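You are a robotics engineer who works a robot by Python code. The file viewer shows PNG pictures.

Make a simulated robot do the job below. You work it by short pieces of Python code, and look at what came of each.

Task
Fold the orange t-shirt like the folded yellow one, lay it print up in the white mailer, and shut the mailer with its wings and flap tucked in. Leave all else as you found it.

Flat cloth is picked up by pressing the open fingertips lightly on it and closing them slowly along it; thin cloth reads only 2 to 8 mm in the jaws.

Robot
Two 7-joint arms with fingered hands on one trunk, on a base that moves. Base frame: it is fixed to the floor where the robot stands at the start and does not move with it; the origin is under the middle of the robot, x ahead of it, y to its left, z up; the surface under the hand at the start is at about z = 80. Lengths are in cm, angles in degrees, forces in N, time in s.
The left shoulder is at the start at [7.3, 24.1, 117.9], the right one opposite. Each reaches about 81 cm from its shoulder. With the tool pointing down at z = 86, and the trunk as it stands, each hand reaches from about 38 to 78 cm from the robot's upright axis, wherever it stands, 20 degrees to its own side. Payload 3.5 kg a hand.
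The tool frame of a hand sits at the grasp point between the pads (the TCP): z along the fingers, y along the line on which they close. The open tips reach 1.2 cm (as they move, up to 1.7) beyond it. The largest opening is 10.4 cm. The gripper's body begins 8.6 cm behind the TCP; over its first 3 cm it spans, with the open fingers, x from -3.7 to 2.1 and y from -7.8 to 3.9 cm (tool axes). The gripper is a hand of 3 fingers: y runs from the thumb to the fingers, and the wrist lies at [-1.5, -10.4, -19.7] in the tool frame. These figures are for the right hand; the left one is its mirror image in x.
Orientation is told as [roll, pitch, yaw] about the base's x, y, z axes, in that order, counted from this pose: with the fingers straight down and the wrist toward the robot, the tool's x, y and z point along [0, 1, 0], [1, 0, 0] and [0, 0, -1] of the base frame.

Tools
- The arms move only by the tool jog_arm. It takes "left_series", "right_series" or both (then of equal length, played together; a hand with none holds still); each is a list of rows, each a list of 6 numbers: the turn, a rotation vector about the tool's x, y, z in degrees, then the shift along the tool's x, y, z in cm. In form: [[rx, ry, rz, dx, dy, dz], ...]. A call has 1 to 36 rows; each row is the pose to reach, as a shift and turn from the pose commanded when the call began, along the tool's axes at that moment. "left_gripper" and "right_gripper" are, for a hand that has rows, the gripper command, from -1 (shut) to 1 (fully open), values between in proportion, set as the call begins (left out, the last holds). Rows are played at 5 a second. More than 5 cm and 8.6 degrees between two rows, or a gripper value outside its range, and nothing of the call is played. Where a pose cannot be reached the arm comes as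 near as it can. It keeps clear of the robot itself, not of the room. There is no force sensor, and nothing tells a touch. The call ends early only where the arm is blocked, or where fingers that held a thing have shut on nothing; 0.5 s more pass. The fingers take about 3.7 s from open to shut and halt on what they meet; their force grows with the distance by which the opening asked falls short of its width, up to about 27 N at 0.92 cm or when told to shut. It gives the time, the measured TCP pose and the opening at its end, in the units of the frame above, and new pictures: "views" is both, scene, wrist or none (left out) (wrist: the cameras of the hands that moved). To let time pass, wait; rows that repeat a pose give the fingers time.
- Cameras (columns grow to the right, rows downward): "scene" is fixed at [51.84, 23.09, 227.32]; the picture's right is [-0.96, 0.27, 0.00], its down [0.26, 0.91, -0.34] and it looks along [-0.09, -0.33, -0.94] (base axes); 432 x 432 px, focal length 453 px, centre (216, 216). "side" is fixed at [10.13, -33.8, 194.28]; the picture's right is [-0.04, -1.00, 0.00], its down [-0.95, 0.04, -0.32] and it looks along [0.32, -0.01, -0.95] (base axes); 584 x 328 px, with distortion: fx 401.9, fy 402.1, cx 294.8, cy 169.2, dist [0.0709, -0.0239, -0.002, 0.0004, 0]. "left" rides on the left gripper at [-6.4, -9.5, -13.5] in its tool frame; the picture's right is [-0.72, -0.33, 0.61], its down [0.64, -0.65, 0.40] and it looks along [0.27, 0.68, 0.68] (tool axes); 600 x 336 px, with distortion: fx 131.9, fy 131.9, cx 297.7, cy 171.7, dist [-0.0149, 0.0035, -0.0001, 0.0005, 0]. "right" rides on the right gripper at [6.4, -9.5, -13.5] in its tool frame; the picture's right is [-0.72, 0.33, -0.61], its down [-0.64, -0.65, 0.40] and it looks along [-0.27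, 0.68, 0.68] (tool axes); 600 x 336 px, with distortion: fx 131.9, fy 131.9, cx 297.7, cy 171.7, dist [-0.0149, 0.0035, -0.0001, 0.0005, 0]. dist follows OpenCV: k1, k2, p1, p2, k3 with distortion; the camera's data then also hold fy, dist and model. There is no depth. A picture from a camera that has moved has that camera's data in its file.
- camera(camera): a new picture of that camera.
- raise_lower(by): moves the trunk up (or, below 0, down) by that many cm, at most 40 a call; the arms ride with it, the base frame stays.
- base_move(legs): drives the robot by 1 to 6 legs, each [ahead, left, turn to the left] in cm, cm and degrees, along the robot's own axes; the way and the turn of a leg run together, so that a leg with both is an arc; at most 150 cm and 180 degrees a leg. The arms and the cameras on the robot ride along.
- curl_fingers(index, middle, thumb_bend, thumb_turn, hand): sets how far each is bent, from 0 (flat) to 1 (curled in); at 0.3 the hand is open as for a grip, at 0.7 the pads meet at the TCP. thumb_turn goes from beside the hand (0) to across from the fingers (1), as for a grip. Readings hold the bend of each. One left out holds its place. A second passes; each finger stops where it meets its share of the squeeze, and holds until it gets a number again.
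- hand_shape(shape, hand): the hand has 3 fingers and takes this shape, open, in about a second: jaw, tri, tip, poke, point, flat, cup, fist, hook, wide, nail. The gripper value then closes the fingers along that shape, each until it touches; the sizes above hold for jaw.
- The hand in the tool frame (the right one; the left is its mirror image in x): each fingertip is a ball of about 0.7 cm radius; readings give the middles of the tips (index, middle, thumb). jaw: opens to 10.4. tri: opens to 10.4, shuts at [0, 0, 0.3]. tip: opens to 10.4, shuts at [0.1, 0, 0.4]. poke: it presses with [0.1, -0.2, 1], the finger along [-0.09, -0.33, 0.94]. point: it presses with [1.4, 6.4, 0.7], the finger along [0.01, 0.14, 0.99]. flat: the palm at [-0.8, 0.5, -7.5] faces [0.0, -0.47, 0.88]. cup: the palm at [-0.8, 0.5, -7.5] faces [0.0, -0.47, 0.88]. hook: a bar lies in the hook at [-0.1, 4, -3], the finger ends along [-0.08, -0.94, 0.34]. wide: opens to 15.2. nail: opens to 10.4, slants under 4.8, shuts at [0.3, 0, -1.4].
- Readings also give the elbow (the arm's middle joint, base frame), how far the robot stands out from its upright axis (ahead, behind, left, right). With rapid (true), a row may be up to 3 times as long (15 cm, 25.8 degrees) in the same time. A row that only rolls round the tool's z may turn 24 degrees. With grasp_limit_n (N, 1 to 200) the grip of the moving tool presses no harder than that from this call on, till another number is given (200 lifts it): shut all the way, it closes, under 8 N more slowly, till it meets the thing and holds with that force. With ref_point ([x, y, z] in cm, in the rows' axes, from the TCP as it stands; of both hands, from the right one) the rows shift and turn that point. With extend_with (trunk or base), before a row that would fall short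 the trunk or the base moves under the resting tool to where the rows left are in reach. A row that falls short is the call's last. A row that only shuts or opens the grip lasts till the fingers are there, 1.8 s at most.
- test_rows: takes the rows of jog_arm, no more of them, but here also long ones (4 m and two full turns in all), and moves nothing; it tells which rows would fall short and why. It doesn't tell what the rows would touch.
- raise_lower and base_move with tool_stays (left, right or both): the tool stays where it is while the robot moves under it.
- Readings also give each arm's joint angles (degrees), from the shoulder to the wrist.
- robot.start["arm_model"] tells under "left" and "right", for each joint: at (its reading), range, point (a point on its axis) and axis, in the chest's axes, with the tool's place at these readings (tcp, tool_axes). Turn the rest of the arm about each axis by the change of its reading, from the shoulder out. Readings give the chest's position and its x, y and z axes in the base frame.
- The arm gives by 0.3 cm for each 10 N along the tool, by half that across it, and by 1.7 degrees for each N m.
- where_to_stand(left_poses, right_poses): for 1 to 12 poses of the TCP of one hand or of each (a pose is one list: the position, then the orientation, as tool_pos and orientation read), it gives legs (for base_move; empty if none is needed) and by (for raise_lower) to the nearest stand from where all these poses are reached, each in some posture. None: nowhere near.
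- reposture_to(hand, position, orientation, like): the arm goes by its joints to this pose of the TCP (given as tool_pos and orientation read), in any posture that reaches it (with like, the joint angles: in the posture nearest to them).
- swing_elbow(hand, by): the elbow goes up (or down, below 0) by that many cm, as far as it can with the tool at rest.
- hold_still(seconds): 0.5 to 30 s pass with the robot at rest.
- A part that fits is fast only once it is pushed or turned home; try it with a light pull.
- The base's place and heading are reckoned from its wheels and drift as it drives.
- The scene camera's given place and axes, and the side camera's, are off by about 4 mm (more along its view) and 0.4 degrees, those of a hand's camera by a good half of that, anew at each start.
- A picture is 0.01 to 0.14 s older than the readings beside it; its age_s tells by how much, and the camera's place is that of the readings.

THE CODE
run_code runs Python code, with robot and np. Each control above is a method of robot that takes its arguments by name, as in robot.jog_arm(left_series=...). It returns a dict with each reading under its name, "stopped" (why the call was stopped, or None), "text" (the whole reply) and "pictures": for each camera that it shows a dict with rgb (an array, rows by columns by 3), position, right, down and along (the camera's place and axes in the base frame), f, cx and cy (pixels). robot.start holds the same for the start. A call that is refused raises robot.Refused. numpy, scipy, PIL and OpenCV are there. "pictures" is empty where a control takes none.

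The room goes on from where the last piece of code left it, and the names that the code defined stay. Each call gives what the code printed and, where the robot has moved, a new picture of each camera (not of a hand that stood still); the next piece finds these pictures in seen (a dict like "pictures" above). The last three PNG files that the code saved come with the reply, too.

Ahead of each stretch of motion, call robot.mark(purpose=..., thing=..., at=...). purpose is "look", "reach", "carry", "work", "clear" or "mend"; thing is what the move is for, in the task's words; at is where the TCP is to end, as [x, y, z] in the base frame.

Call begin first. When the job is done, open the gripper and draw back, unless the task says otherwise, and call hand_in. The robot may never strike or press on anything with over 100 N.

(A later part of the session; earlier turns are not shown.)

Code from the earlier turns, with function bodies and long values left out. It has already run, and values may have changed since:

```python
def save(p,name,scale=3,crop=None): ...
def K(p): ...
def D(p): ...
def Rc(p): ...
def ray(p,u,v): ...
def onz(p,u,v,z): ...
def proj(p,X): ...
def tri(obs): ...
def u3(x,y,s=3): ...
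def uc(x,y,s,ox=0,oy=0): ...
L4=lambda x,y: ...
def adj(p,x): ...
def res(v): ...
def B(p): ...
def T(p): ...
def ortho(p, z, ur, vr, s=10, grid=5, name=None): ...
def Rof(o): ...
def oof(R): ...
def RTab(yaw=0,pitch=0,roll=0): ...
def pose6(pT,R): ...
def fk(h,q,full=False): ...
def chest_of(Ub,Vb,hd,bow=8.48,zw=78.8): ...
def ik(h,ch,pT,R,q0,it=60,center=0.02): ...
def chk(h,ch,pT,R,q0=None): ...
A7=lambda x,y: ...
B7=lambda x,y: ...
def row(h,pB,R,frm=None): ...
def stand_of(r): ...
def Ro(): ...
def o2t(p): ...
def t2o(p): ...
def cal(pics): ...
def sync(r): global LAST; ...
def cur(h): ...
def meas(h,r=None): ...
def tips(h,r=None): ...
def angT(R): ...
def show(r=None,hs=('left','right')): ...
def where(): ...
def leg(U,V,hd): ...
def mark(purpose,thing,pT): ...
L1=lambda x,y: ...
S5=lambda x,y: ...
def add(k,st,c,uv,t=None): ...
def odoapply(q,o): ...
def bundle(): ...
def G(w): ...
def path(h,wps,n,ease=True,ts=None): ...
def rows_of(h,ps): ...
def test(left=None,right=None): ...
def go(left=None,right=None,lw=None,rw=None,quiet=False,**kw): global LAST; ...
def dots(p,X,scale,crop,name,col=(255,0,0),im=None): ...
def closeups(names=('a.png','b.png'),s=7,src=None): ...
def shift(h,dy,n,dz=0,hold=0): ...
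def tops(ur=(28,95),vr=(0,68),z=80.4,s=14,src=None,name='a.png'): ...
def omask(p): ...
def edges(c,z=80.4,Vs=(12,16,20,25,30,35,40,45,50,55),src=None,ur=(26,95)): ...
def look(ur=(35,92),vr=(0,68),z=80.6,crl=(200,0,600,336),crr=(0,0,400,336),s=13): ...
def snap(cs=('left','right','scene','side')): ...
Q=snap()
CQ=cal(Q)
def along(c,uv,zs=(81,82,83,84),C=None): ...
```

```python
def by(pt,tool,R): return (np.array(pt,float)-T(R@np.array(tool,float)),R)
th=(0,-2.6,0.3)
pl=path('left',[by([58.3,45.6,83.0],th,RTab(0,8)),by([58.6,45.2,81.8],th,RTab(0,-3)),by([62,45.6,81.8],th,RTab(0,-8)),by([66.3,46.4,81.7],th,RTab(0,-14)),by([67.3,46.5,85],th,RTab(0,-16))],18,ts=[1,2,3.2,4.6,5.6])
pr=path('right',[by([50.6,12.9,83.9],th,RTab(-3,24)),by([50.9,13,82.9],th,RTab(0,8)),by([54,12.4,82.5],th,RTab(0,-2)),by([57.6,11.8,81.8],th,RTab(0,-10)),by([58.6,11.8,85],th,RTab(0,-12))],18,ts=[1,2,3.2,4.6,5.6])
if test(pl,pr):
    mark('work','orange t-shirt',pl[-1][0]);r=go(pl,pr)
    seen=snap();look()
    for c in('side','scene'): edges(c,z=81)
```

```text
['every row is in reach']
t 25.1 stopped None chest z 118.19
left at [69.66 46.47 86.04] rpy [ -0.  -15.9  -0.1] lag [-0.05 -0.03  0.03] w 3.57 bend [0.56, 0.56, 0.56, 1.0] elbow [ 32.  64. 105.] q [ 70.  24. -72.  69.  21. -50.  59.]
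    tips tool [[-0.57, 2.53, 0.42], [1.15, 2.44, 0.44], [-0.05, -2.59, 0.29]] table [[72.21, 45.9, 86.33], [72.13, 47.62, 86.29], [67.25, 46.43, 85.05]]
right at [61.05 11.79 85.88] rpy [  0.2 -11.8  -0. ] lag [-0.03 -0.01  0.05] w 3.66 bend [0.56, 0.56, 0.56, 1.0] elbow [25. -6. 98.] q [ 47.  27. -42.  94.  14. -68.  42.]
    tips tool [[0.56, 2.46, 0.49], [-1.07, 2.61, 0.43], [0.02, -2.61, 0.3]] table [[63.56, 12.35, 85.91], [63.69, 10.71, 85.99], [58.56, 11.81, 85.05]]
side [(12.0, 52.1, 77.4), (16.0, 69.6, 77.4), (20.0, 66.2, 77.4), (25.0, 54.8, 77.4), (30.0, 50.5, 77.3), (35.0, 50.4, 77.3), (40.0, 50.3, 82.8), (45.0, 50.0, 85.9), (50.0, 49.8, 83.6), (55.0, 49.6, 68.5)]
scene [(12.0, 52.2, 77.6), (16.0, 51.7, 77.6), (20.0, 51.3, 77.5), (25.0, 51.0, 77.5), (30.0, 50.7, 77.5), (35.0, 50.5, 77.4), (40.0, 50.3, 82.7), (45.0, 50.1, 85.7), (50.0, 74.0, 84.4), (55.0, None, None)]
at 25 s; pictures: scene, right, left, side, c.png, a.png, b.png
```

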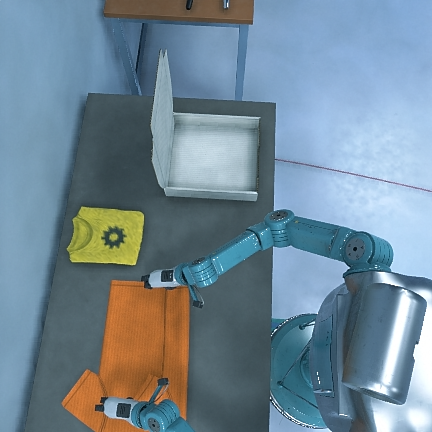

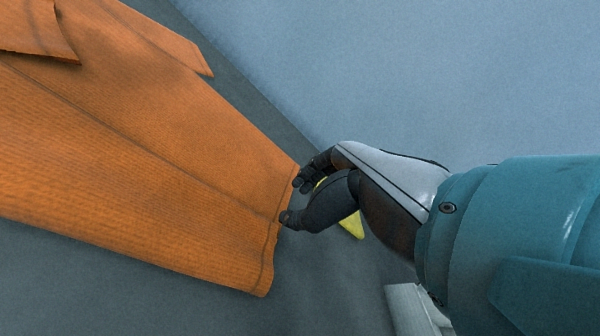

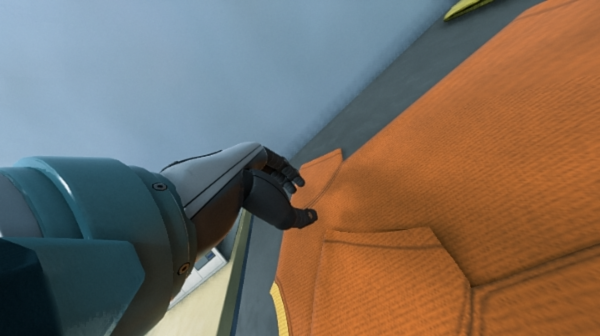

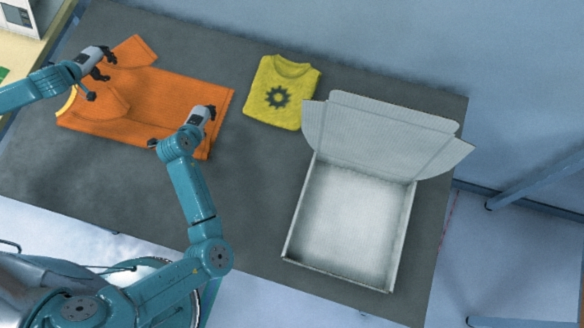

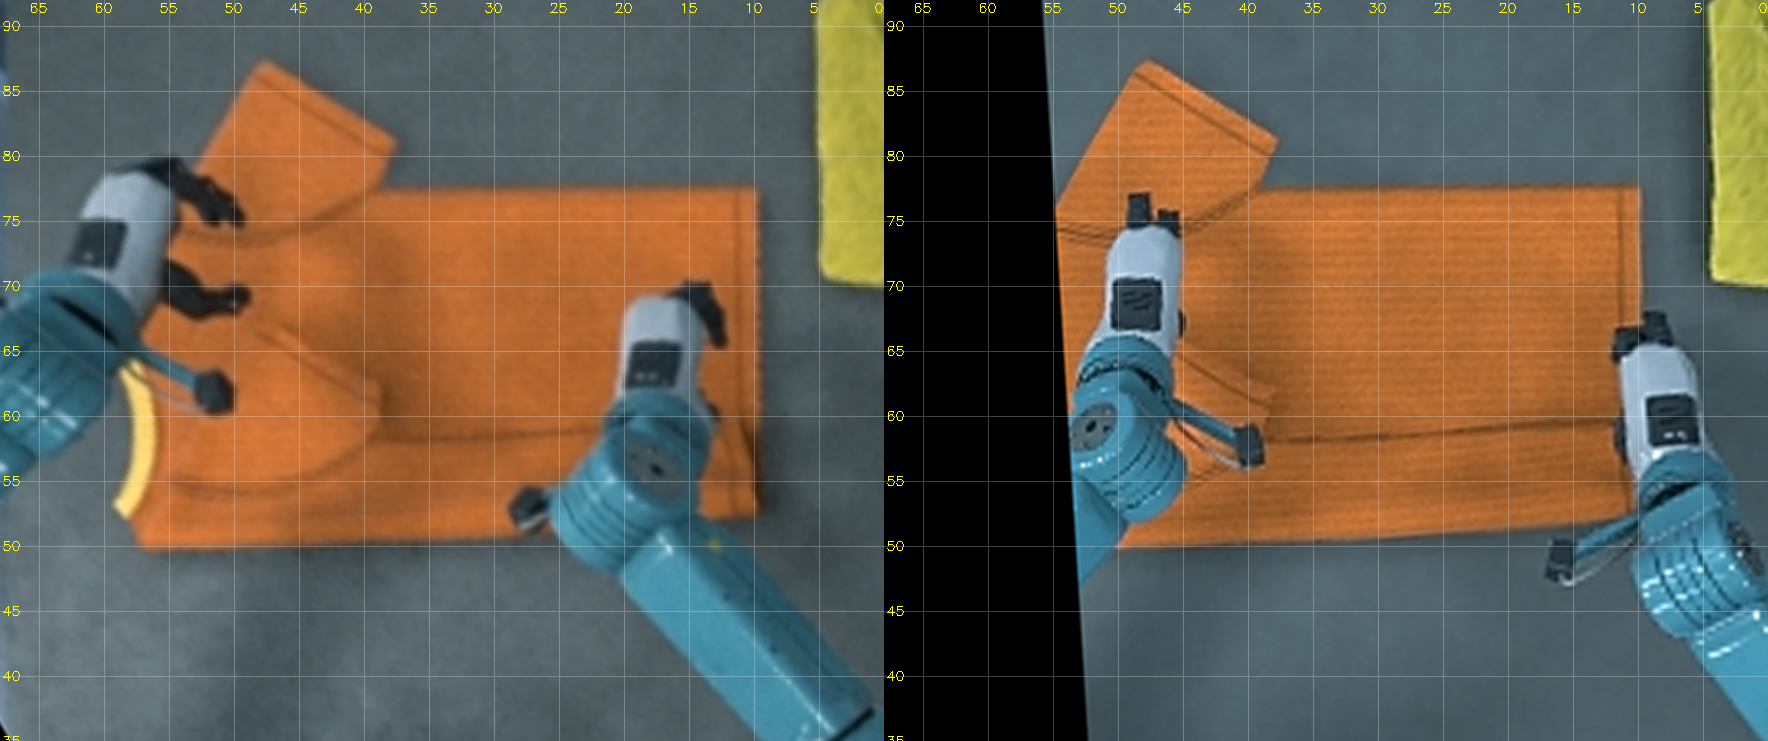

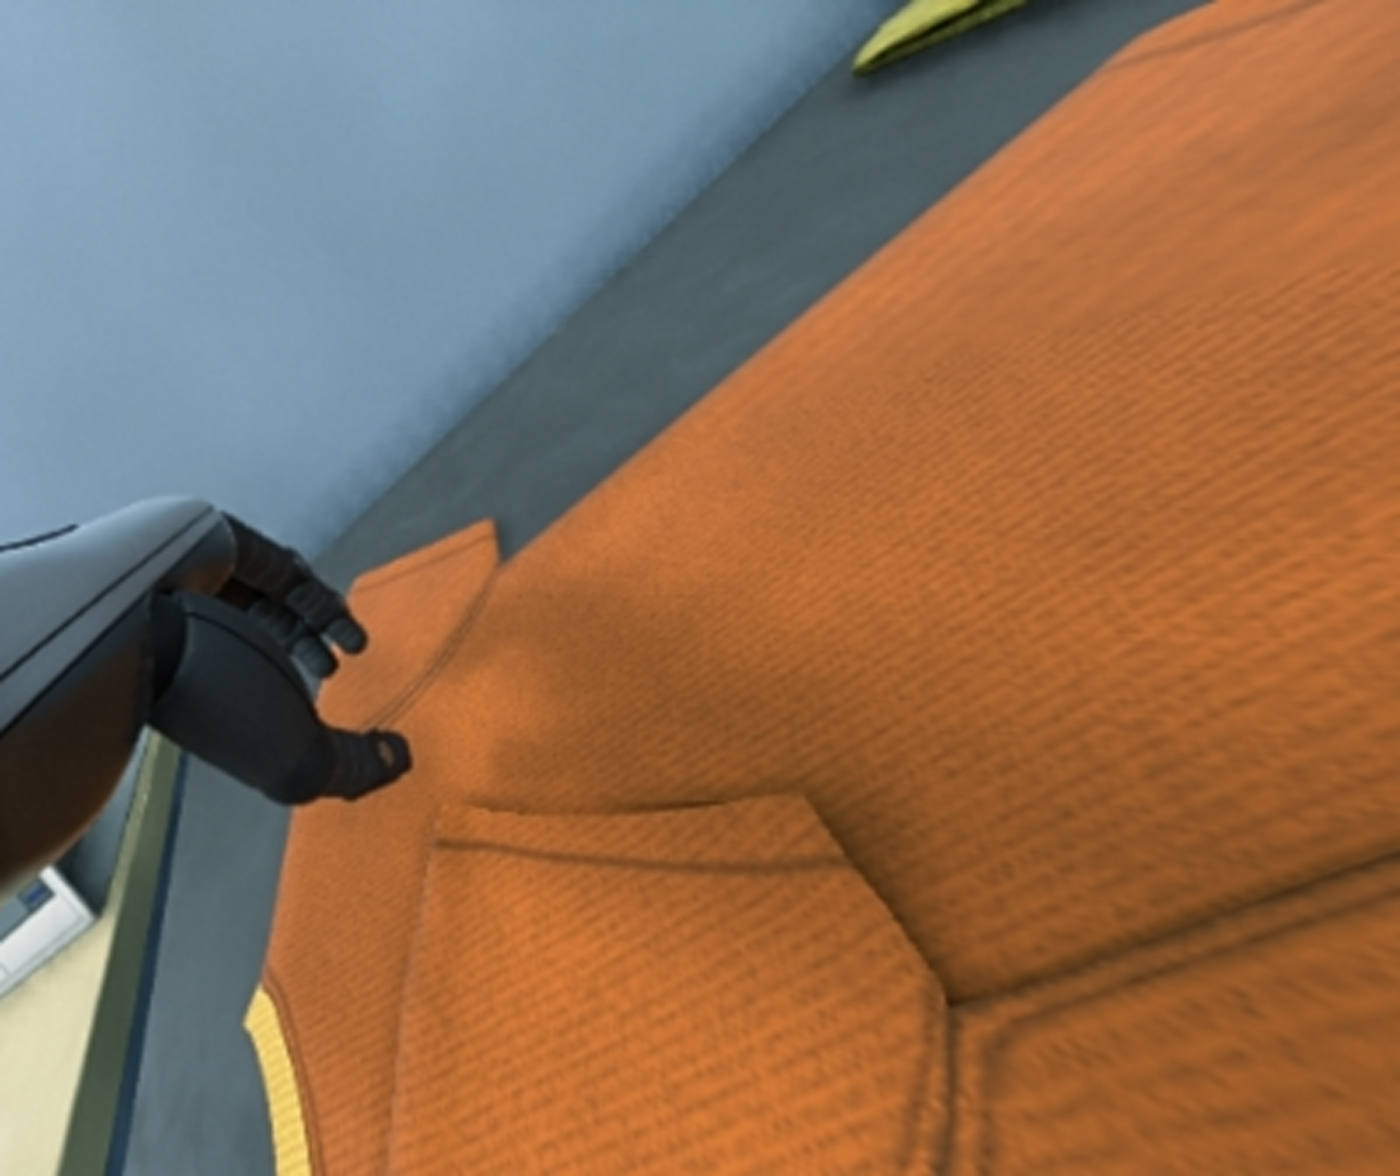

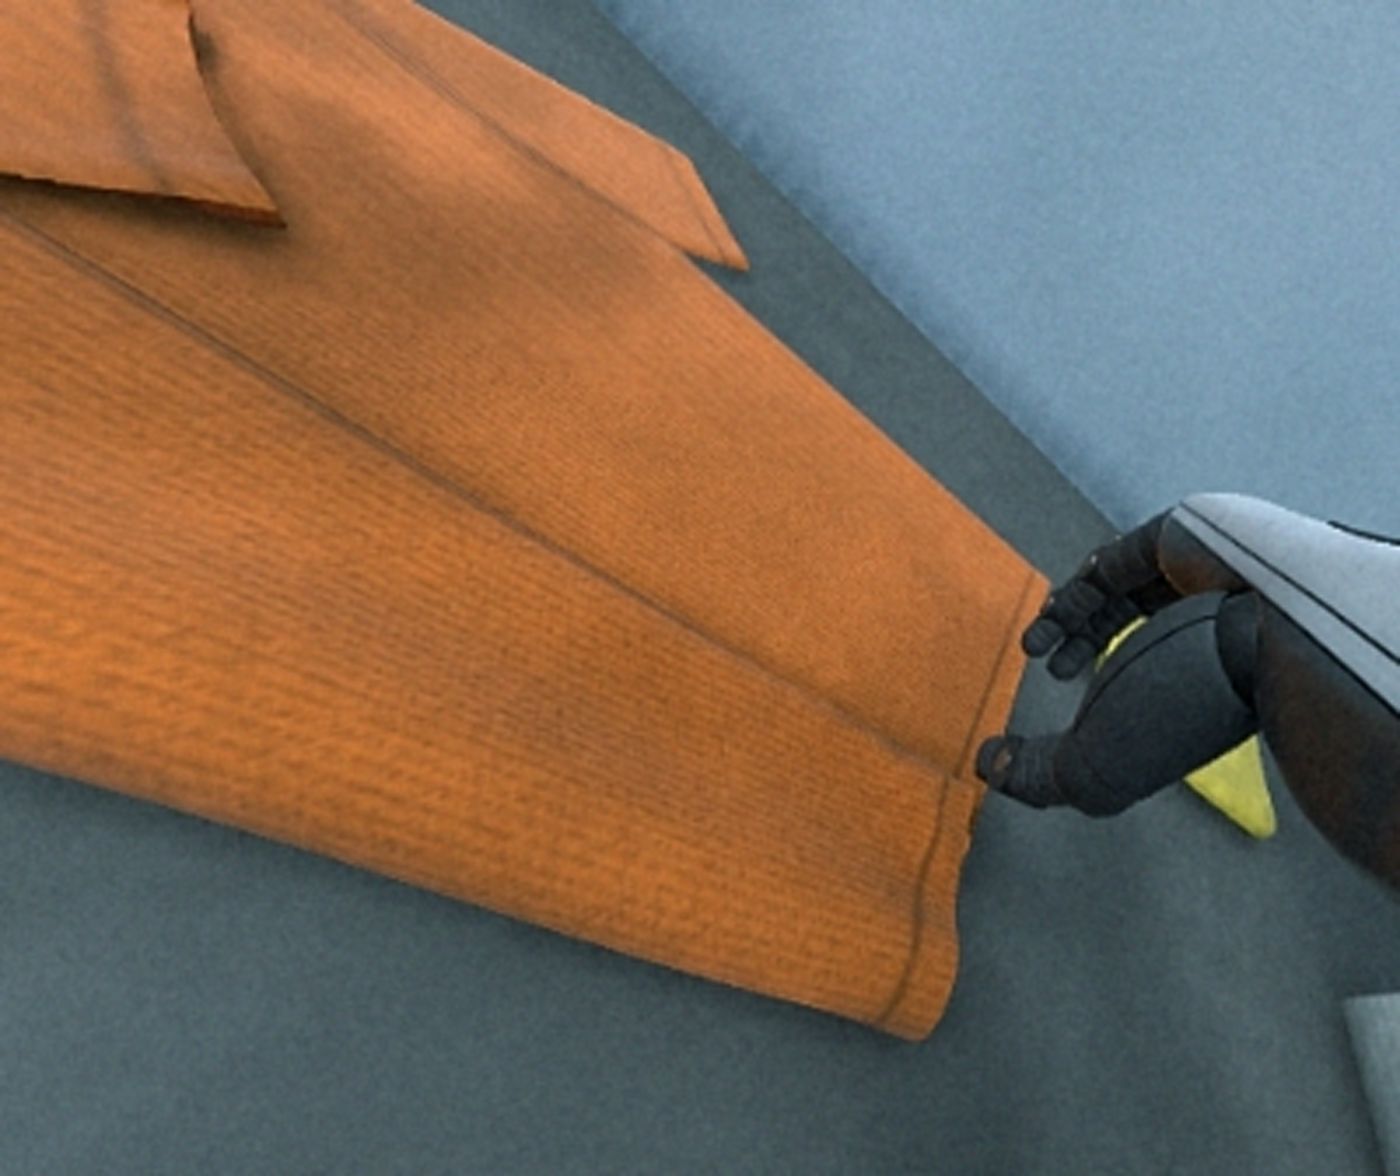

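```python
Q=seen;CQ=cal(Q)
save(Q['side'],'a.png',18,(185,110,235,170));save(Q['right'],'b.png',9,(215,185,315,310))
for uv in((985,780),(955,950),(930,1035),(915,1040),(700,970),(400,875),(0,758),(945,778),(600,570)): along('right',u3(*uv,3.5),zs=(80,80.5,81,81.5,82,83))
```

```text
right [281.1 222.5] [[61.1, 9.3, 80.0], [60.7, 9.5, 80.5], [60.4, 9.8, 81.0], [60.0, 10.1, 81.5], [59.7, 10.3, 82.0], [59.0, 10.8, 83.0]]
right [272.5 271.1] [[54.8, 8.2, 80.0], [54.6, 8.5, 80.5], [54.4, 8.8, 81.0], [54.3, 9.1, 81.5], [54.1, 9.4, 82.0], [53.8, 10.0, 83.0]]
right [265.4 295.4] [[52.5, 8.2, 80.0], [52.4, 8.5, 80.5], [52.3, 8.8, 81.0], [52.2, 9.1, 81.5], [52.1, 9.4, 82.0], [51.9, 10.0, 83.0]]
right [261.1 296.8] [[52.2, 8.7, 80.0], [52.1, 9.0, 80.5], [52.0, 9.2, 81.0], [51.9, 9.5, 81.5], [51.8, 9.8, 82.0], [51.7, 10.3, 83.0]]
right [199.6 276.8] [[51.6, 15.4, 80.0], [51.6, 15.4, 80.5], [51.5, 15.5, 81.0], [51.4, 15.6, 81.5], [51.3, 15.7, 82.0], [51.2, 15.8, 83.0]]
right [113.9 249.6] [[51.0, 21.8, 80.0], [51.0, 21.6, 80.5], [50.9, 21.5, 81.0], [50.9, 21.4, 81.5], [50.8, 21.3, 82.0], [50.7, 21.1, 83.0]]
right [ -0.4 216.2] [[50.6, 27.1, 80.0], [50.6, 26.8, 80.5], [50.5, 26.5, 81.0], [50.5, 26.3, 81.5], [50.5, 26.0, 82.0], [50.4, 25.5, 83.0]]
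right [269.6 221.9] [[60.0, 11.1, 80.0], [59.7, 11.3, 80.5], [59.4, 11.5, 81.0], [59.1, 11.7, 81.5], [58.8, 11.9, 82.0], [58.1, 12.4, 83.0]]
right [171.1 162.5] [[59.1, 25.4, 80.0], [58.8, 25.2, 80.5], [58.5, 25.0, 81.0], [58.2, 24.8, 81.5], [58.0, 24.6, 82.0], [57.4, 24.2, 83.0]]
at 25 s; pictures: a.png, b.png
```

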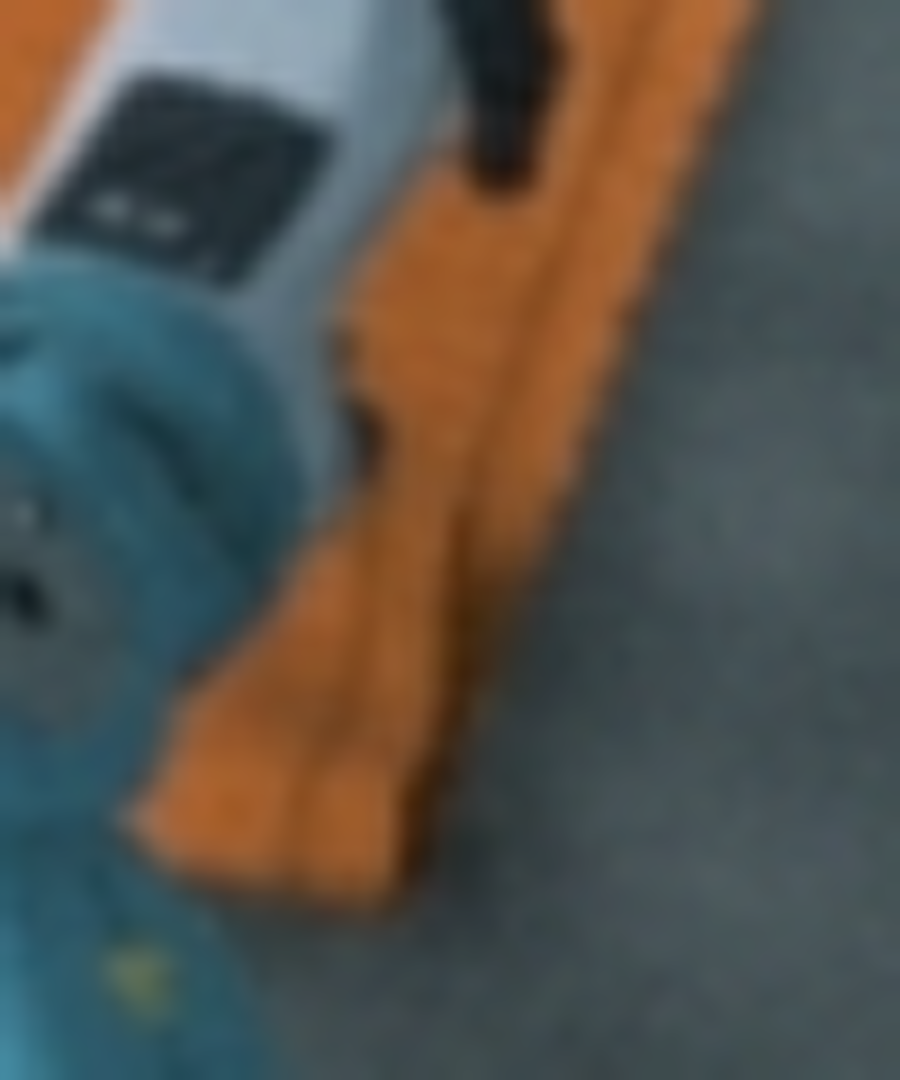

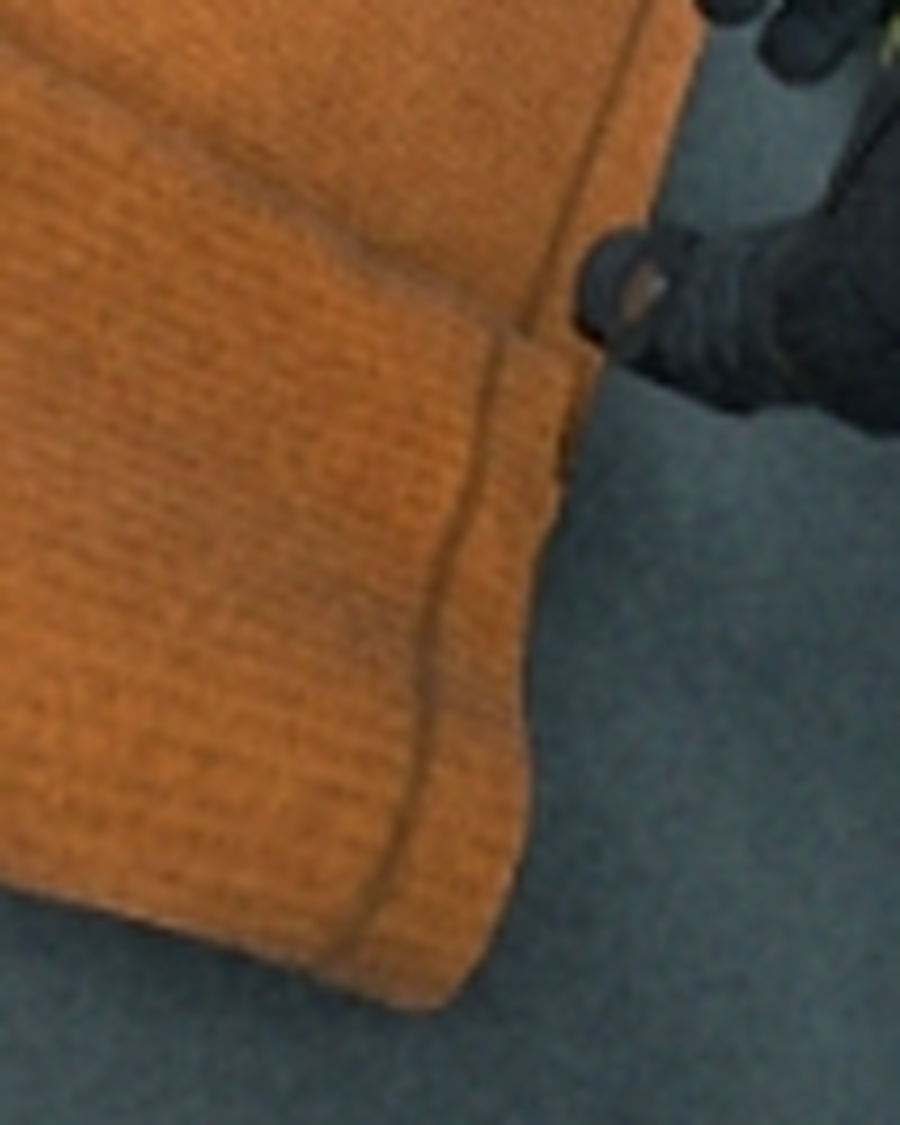

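```python
for st in [(10,30,-6),(11,30,-6),(11.5,29,-5)]:
    ch=chest_of(*st);print(st)
    for pT,R in (([84.6,46.5,81.2],RTab(8)),([70,46.5,91],RTab(0,-8)),([57,46.5,83.5],RTab(0,-25)),([50,46.5,83],RTab(0,5))): chk('left',ch,pT,R)
    for pT,R in (([75.2,11.8,81.2],RTab(-18)),([65,11.8,83.5],RTab(0,-30)),([58,11.8,83],RTab(0,5))): chk('right',ch,pT,R)
pr=path('right',[by([54.6,12,84.3],th,RTab(0,-8)),by([53.4,12,82.4],th,RTab(0,-6)),by([52.4,12,81.3],th,RTab(0,-6))],8)
p_end=pr[-1]
up=[(p_end[0]+np.array([0.0,0,dz]),p_end[1]) for dz in(0,0.8,2.2)]+[(p_end[0]+np.array([1.5,0,4]),RTab(-2,-6)),(p_end[0]+np.array([4,0.3,5]),RTab(-5,-4)),(p_end[0]+np.array([6,0.5,5.2]),RTab(-8,-2)),(p_end[0]+np.array([7,0.5,5.2]),RTab(-10,0))]
pr=pr+up
if test(None,pr):
    mark('work','orange t-shirt',p_end[0]);r=go(None,pr)
    seen=snap();look()
    for c in('side','scene'): edges(c,z=81)
```

```text
(10, 30, -6)
left [84.6, 46.5, 81.2] err 0.00 margin 32 [ 65.   9. -30.  38.  12. -57.  30.] elbow [ 47.  53. 104.]
left [70, 46.5, 91] err 0.00 margin 28 [ 41.  29. -28. 110.  15. -87.  39.] elbow [38. 65. 96.]
left [57, 46.5, 83.5] err 0.00 margin 11 [  7.  41. -38. 133. -24. -70.  64.] elbow [24. 71. 94.]
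left [50, 46.5, 83] err 0.00 margin 5 [ 14.  37. -31. 139.  11. -98.  52.] elbow [27. 70. 93.]
right [75.2, 11.8, 81.2] err 0.00 margin 17 [ 51.  -6. -21.  61. -10. -71.  34.] elbow [38.  7. 98.]
right [65, 11.8, 83.5] err 0.00 margin 20 [ 10.  -3. -14. 109. -11. -45.   9.] elbow [19.  7. 88.]
right [58, 11.8, 83] err 0.00 margin 20 [ 24.   1. -18. 112.  -1. -95.  12.] elbow [26.  4. 89.]
(11, 30, -6)
left [84.6, 46.5, 81.2] err 0.00 margin 33 [ 62.  10. -30.  45.  11. -60.  32.] elbow [ 47.  54. 102.]
left [70, 46.5, 91] err 0.00 margin 27 [ 40.  30. -28. 113.  15. -88.  39.] elbow [39. 65. 96.]
left [57, 46.5, 83.5] err 0.00 margin 10 [  6.  41. -39. 134. -25. -70.  65.] elbow [24. 71. 94.]
left [50, 46.5, 83] err 0.00 margin 4 [ 12.  37. -31. 140.  10. -98.  52.] elbow [27. 70. 93.]
right [75.2, 11.8, 81.2] err 0.00 margin 18 [ 49.  -5. -21.  65. -10. -73.  34.] elbow [38.  7. 97.]
right [65, 11.8, 83.5] err 0.00 margin 20 [  9.  -3. -14. 111. -11. -45.   9.] elbow [19.  7. 88.]
right [58, 11.8, 83] err 0.00 margin 19 [ 22.   1. -18. 114.  -1. -96.  12.] elbow [26.  5. 89.]
(11.5, 29, -5)
left [84.6, 46.5, 81.2] err 0.00 margin 33 [ 62.  10. -30.  46.  12. -60.  31.] elbow [ 47.  54. 102.]
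left [70, 46.5, 91] err 0.00 margin 27 [ 40.  30. -29. 113.  16. -88.  39.] elbow [39. 65. 96.]
left [57, 46.5, 83.5] err 0.00 margin 9 [  5.  43. -39. 135. -25. -69.  65.] elbow [24. 71. 94.]
left [50, 46.5, 83] err 0.00 margin 3 [ 11.  39. -31. 141.  11. -97.  52.] elbow [27. 70. 94.]
right [75.2, 11.8, 81.2] err 0.00 margin 18 [ 47.  -5. -21.  68. -11. -75.  35.] elbow [38.  6. 96.]
right [65, 11.8, 83.5] err 0.00 margin 20 [  7.  -3. -14. 112. -14. -45.  11.] elbow [19.  6. 88.]
right [58, 11.8, 83] err 0.00 margin 19 [ 21.   1. -18. 116.  -3. -96.  12.] elbow [26.  4. 89.]
['every row is in reach']
t 28.6 stopped None chest z 118.19
right at [61.96 12.54 87.04] rpy [ 0.2  0.2 -9.9] lag [ 0.01  0.04 -0.03] w 3.66 bend [0.56, 0.56, 0.56, 1.0] elbow [ 28.  -2. 100.] q [ 55.  18. -40.  82.  17. -83.  43.]
    tips tool [[0.61, 2.57, 0.44], [-1.07, 2.61, 0.43], [0.02, -2.61, 0.3]] table [[64.6, 12.7, 86.59], [64.35, 11.04, 86.6], [59.4, 13.01, 86.75]]
side [(12.0, 51.8, 77.5), (16.0, 56.8, 77.5), (20.0, 72.0, 77.4), (25.0, 50.6, 77.4), (30.0, 50.4, 77.4), (35.0, 50.3, 77.3), (40.0, 50.2, 82.8), (45.0, 50.0, 85.9), (50.0, 49.7, 83.6), (55.0, 49.6, 68.6)]
scene [(12.0, 51.0, 77.7), (16.0, 50.9, 77.7), (20.0, 50.8, 77.6), (25.0, 50.7, 77.6), (30.0, 50.5, 77.5), (35.0, 50.4, 77.4), (40.0, 50.3, 82.7), (45.0, 50.1, 85.7), (50.0, 74.0, 84.4), (55.0, None, None)]
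at 29 s; pictures: scene, right, side, c.png, a.png, b.png
```

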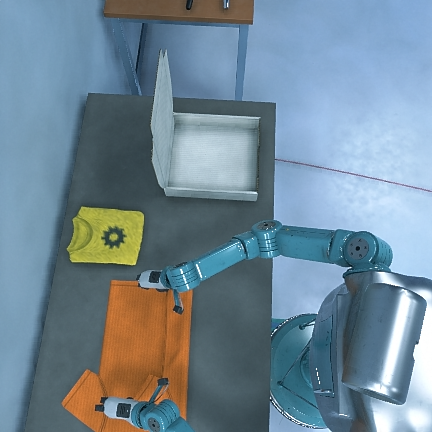

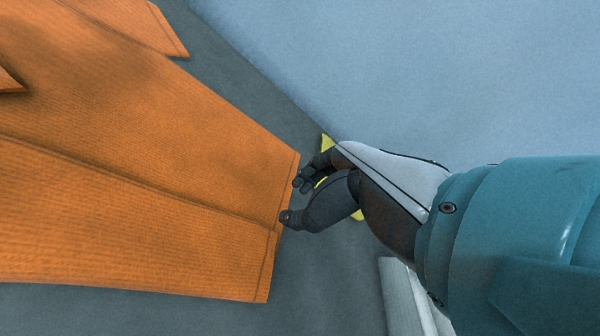

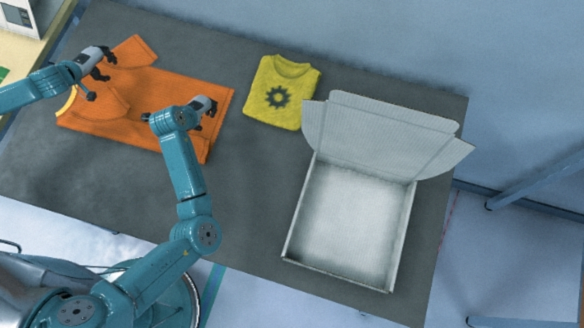

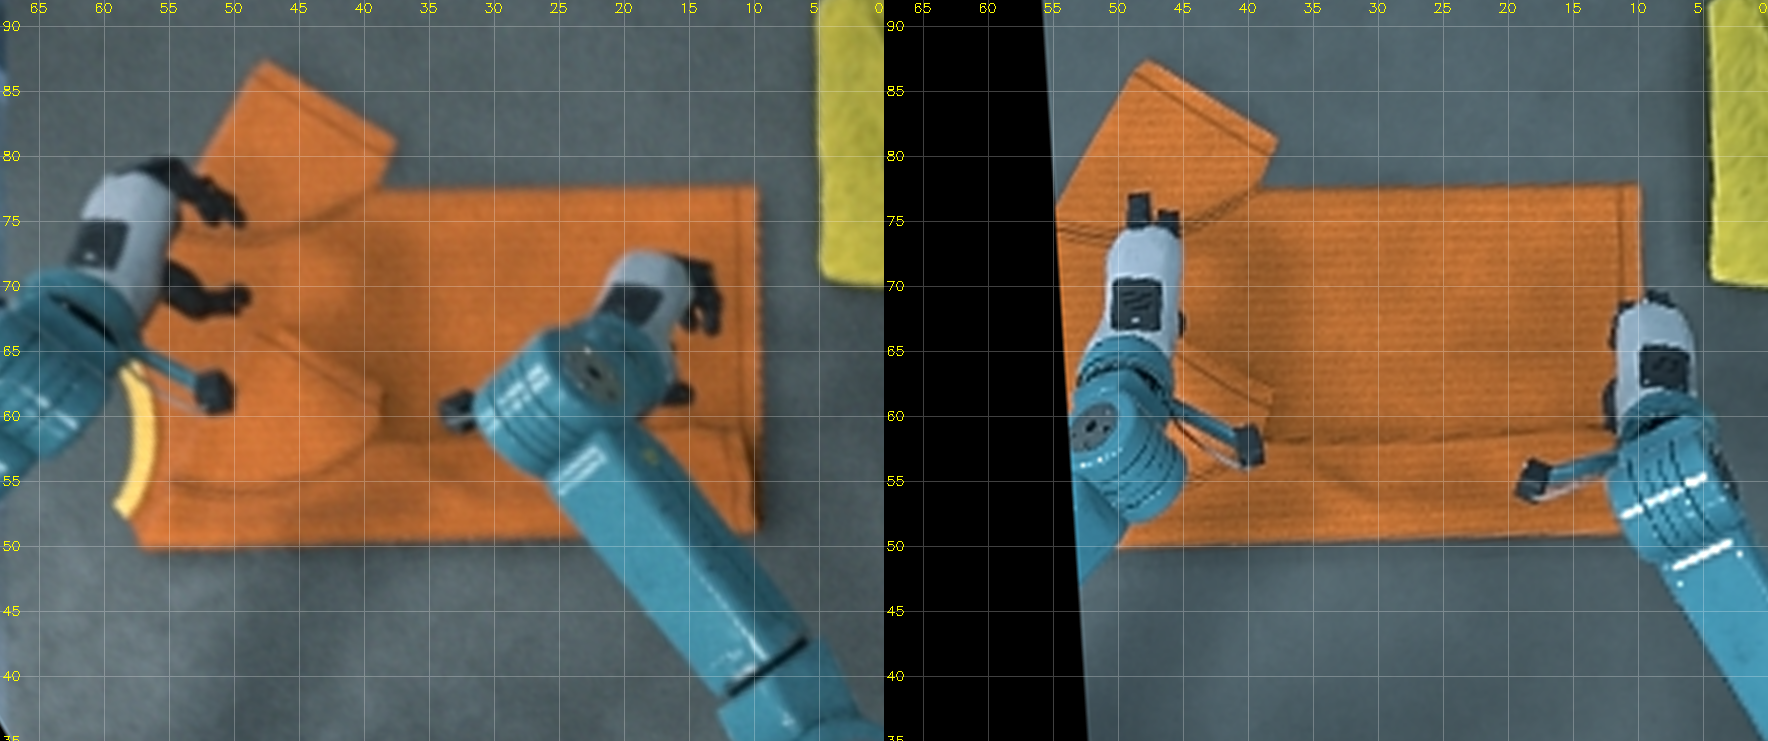

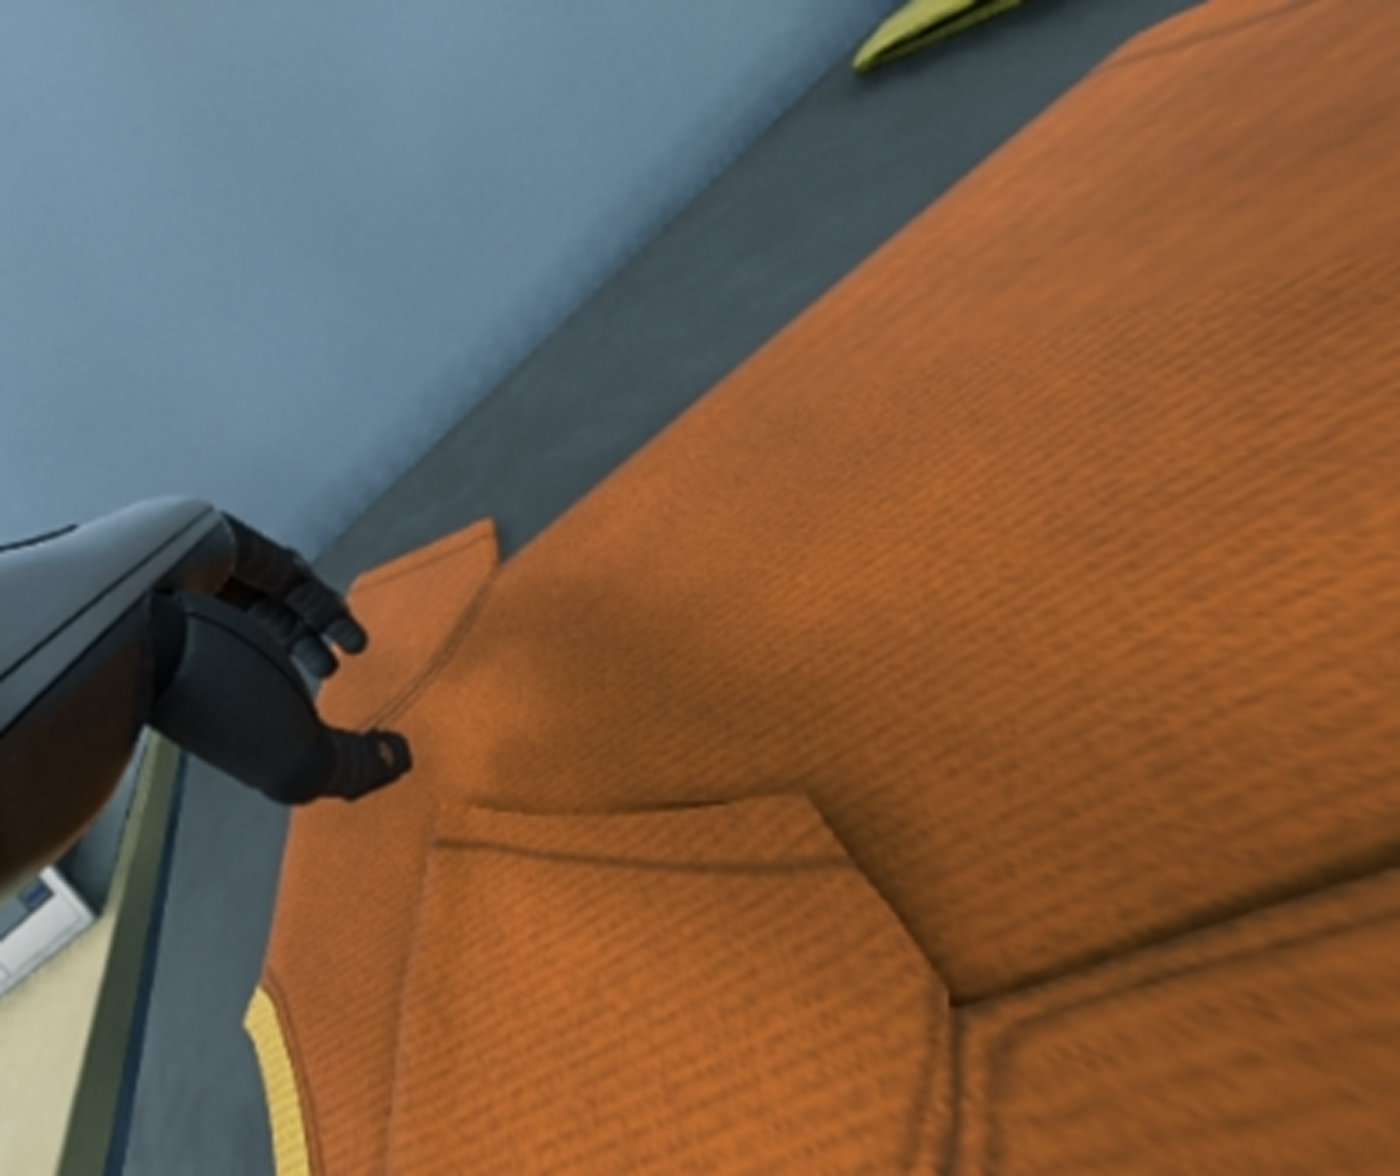

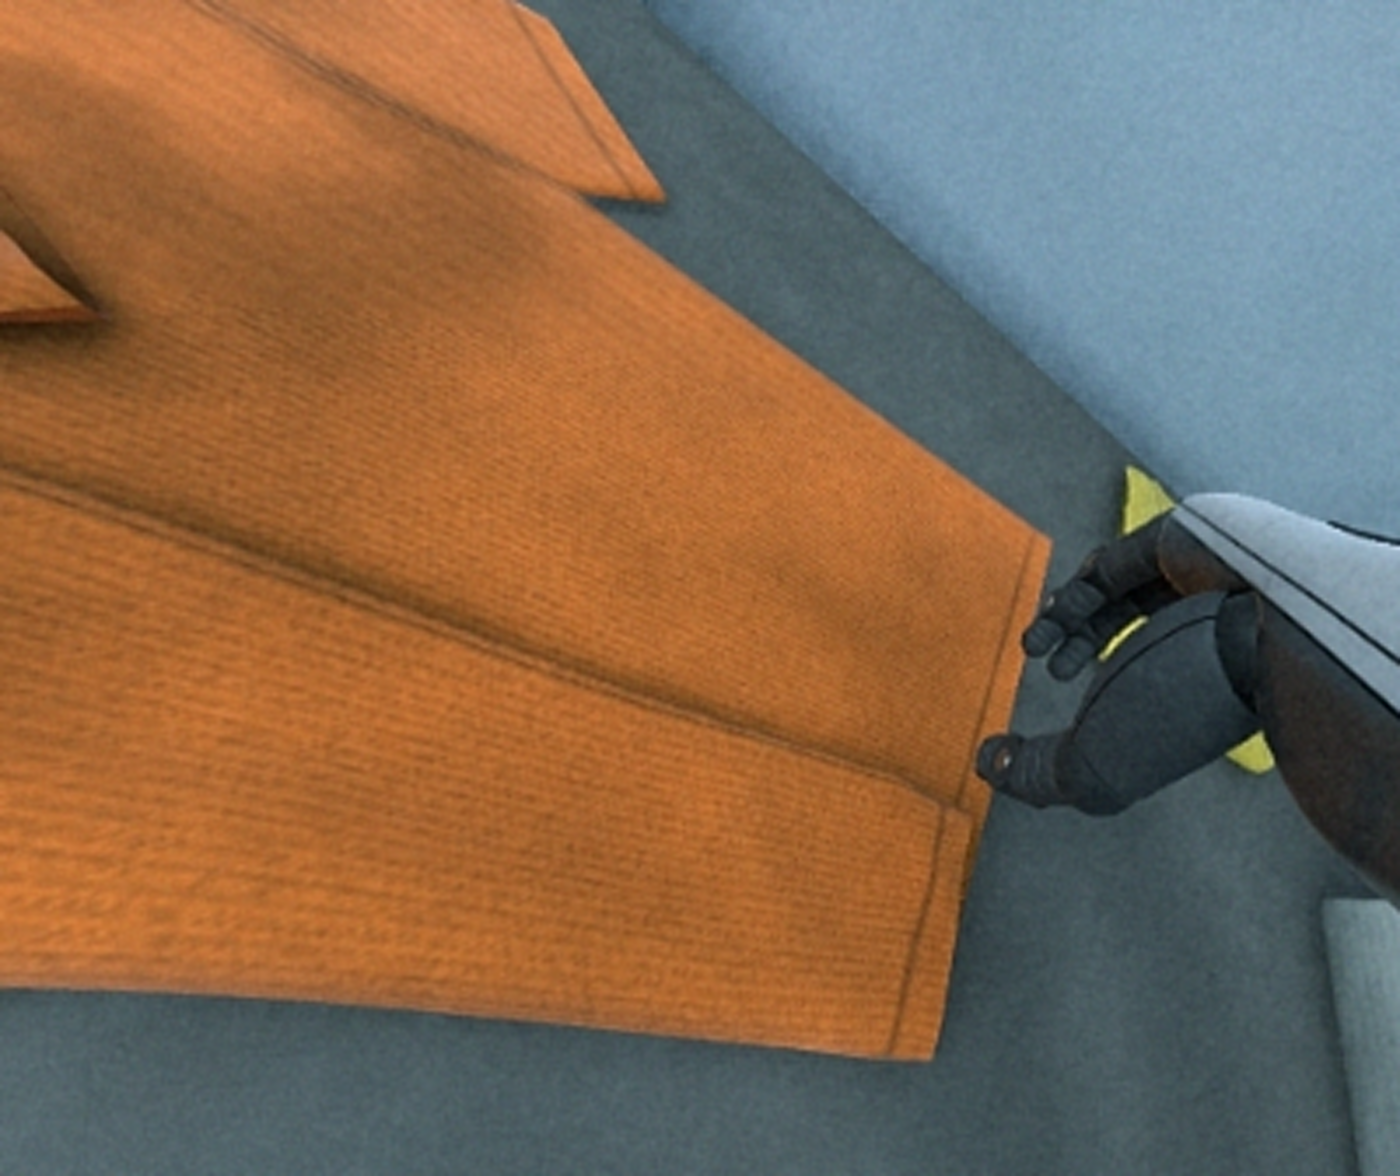

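```python
print(where());lg=leg(10.5,31,-6);print(lg)
mark('reach','orange t-shirt',[84.3,46.3,81.3])
r=robot.base_move(legs=[lg]);sync(r);show();print(where())
seen=snap();C=cal(seen)
ortho(C['left'],80.25,(60,98),(0,62),18,name='a.png');ortho(C['right'],80.25,(45,98),(-20,50),15,name='b.png')
tops(ur=(45,95),vr=(0,62),z=80.25,s=14,name='c.png')
```

```text
(array([-1.59, 30.68]), np.float64(-0.14797974017167448))
[12.064958853909138, 0.9686556964696804, -5.8520202598283255]
t 30.1 stopped None chest z 118.18
left at [82.79 39.32 85.97] rpy [  0.  -15.8  -6. ] lag [0. 0. 0.] w 3.57 bend [0.56, 0.56, 0.56, 1.0] elbow [ 47.  61. 105.] q [ 70.  24. -72.  69.  21. -50.  59.]
    tips tool [[-0.57, 2.53, 0.42], [1.15, 2.44, 0.44], [-0.05, -2.59, 0.29]] table [[85.26, 38.49, 86.25], [85.37, 40.21, 86.21], [80.39, 39.53, 84.99]]
right at [71.63  6.35 87.03] rpy [  0.2   0.  -15.7] lag [0. 0. 0.] w 3.66 bend [0.56, 0.56, 0.56, 1.0] elbow [ 37.  -4. 100.] q [ 55.  19. -40.  82.  16. -82.  43.]
    tips tool [[0.61, 2.57, 0.44], [-1.07, 2.61, 0.43], [0.02, -2.61, 0.3]] table [[74.27, 6.24, 86.59], [73.86, 4.62, 86.6], [69.13, 7.08, 86.73]]
(array([10.45, 30.73]), np.float64(-6.347979740171677))
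at 30 s; pictures: scene, right, left, side, a.png, b.png, c.png
```

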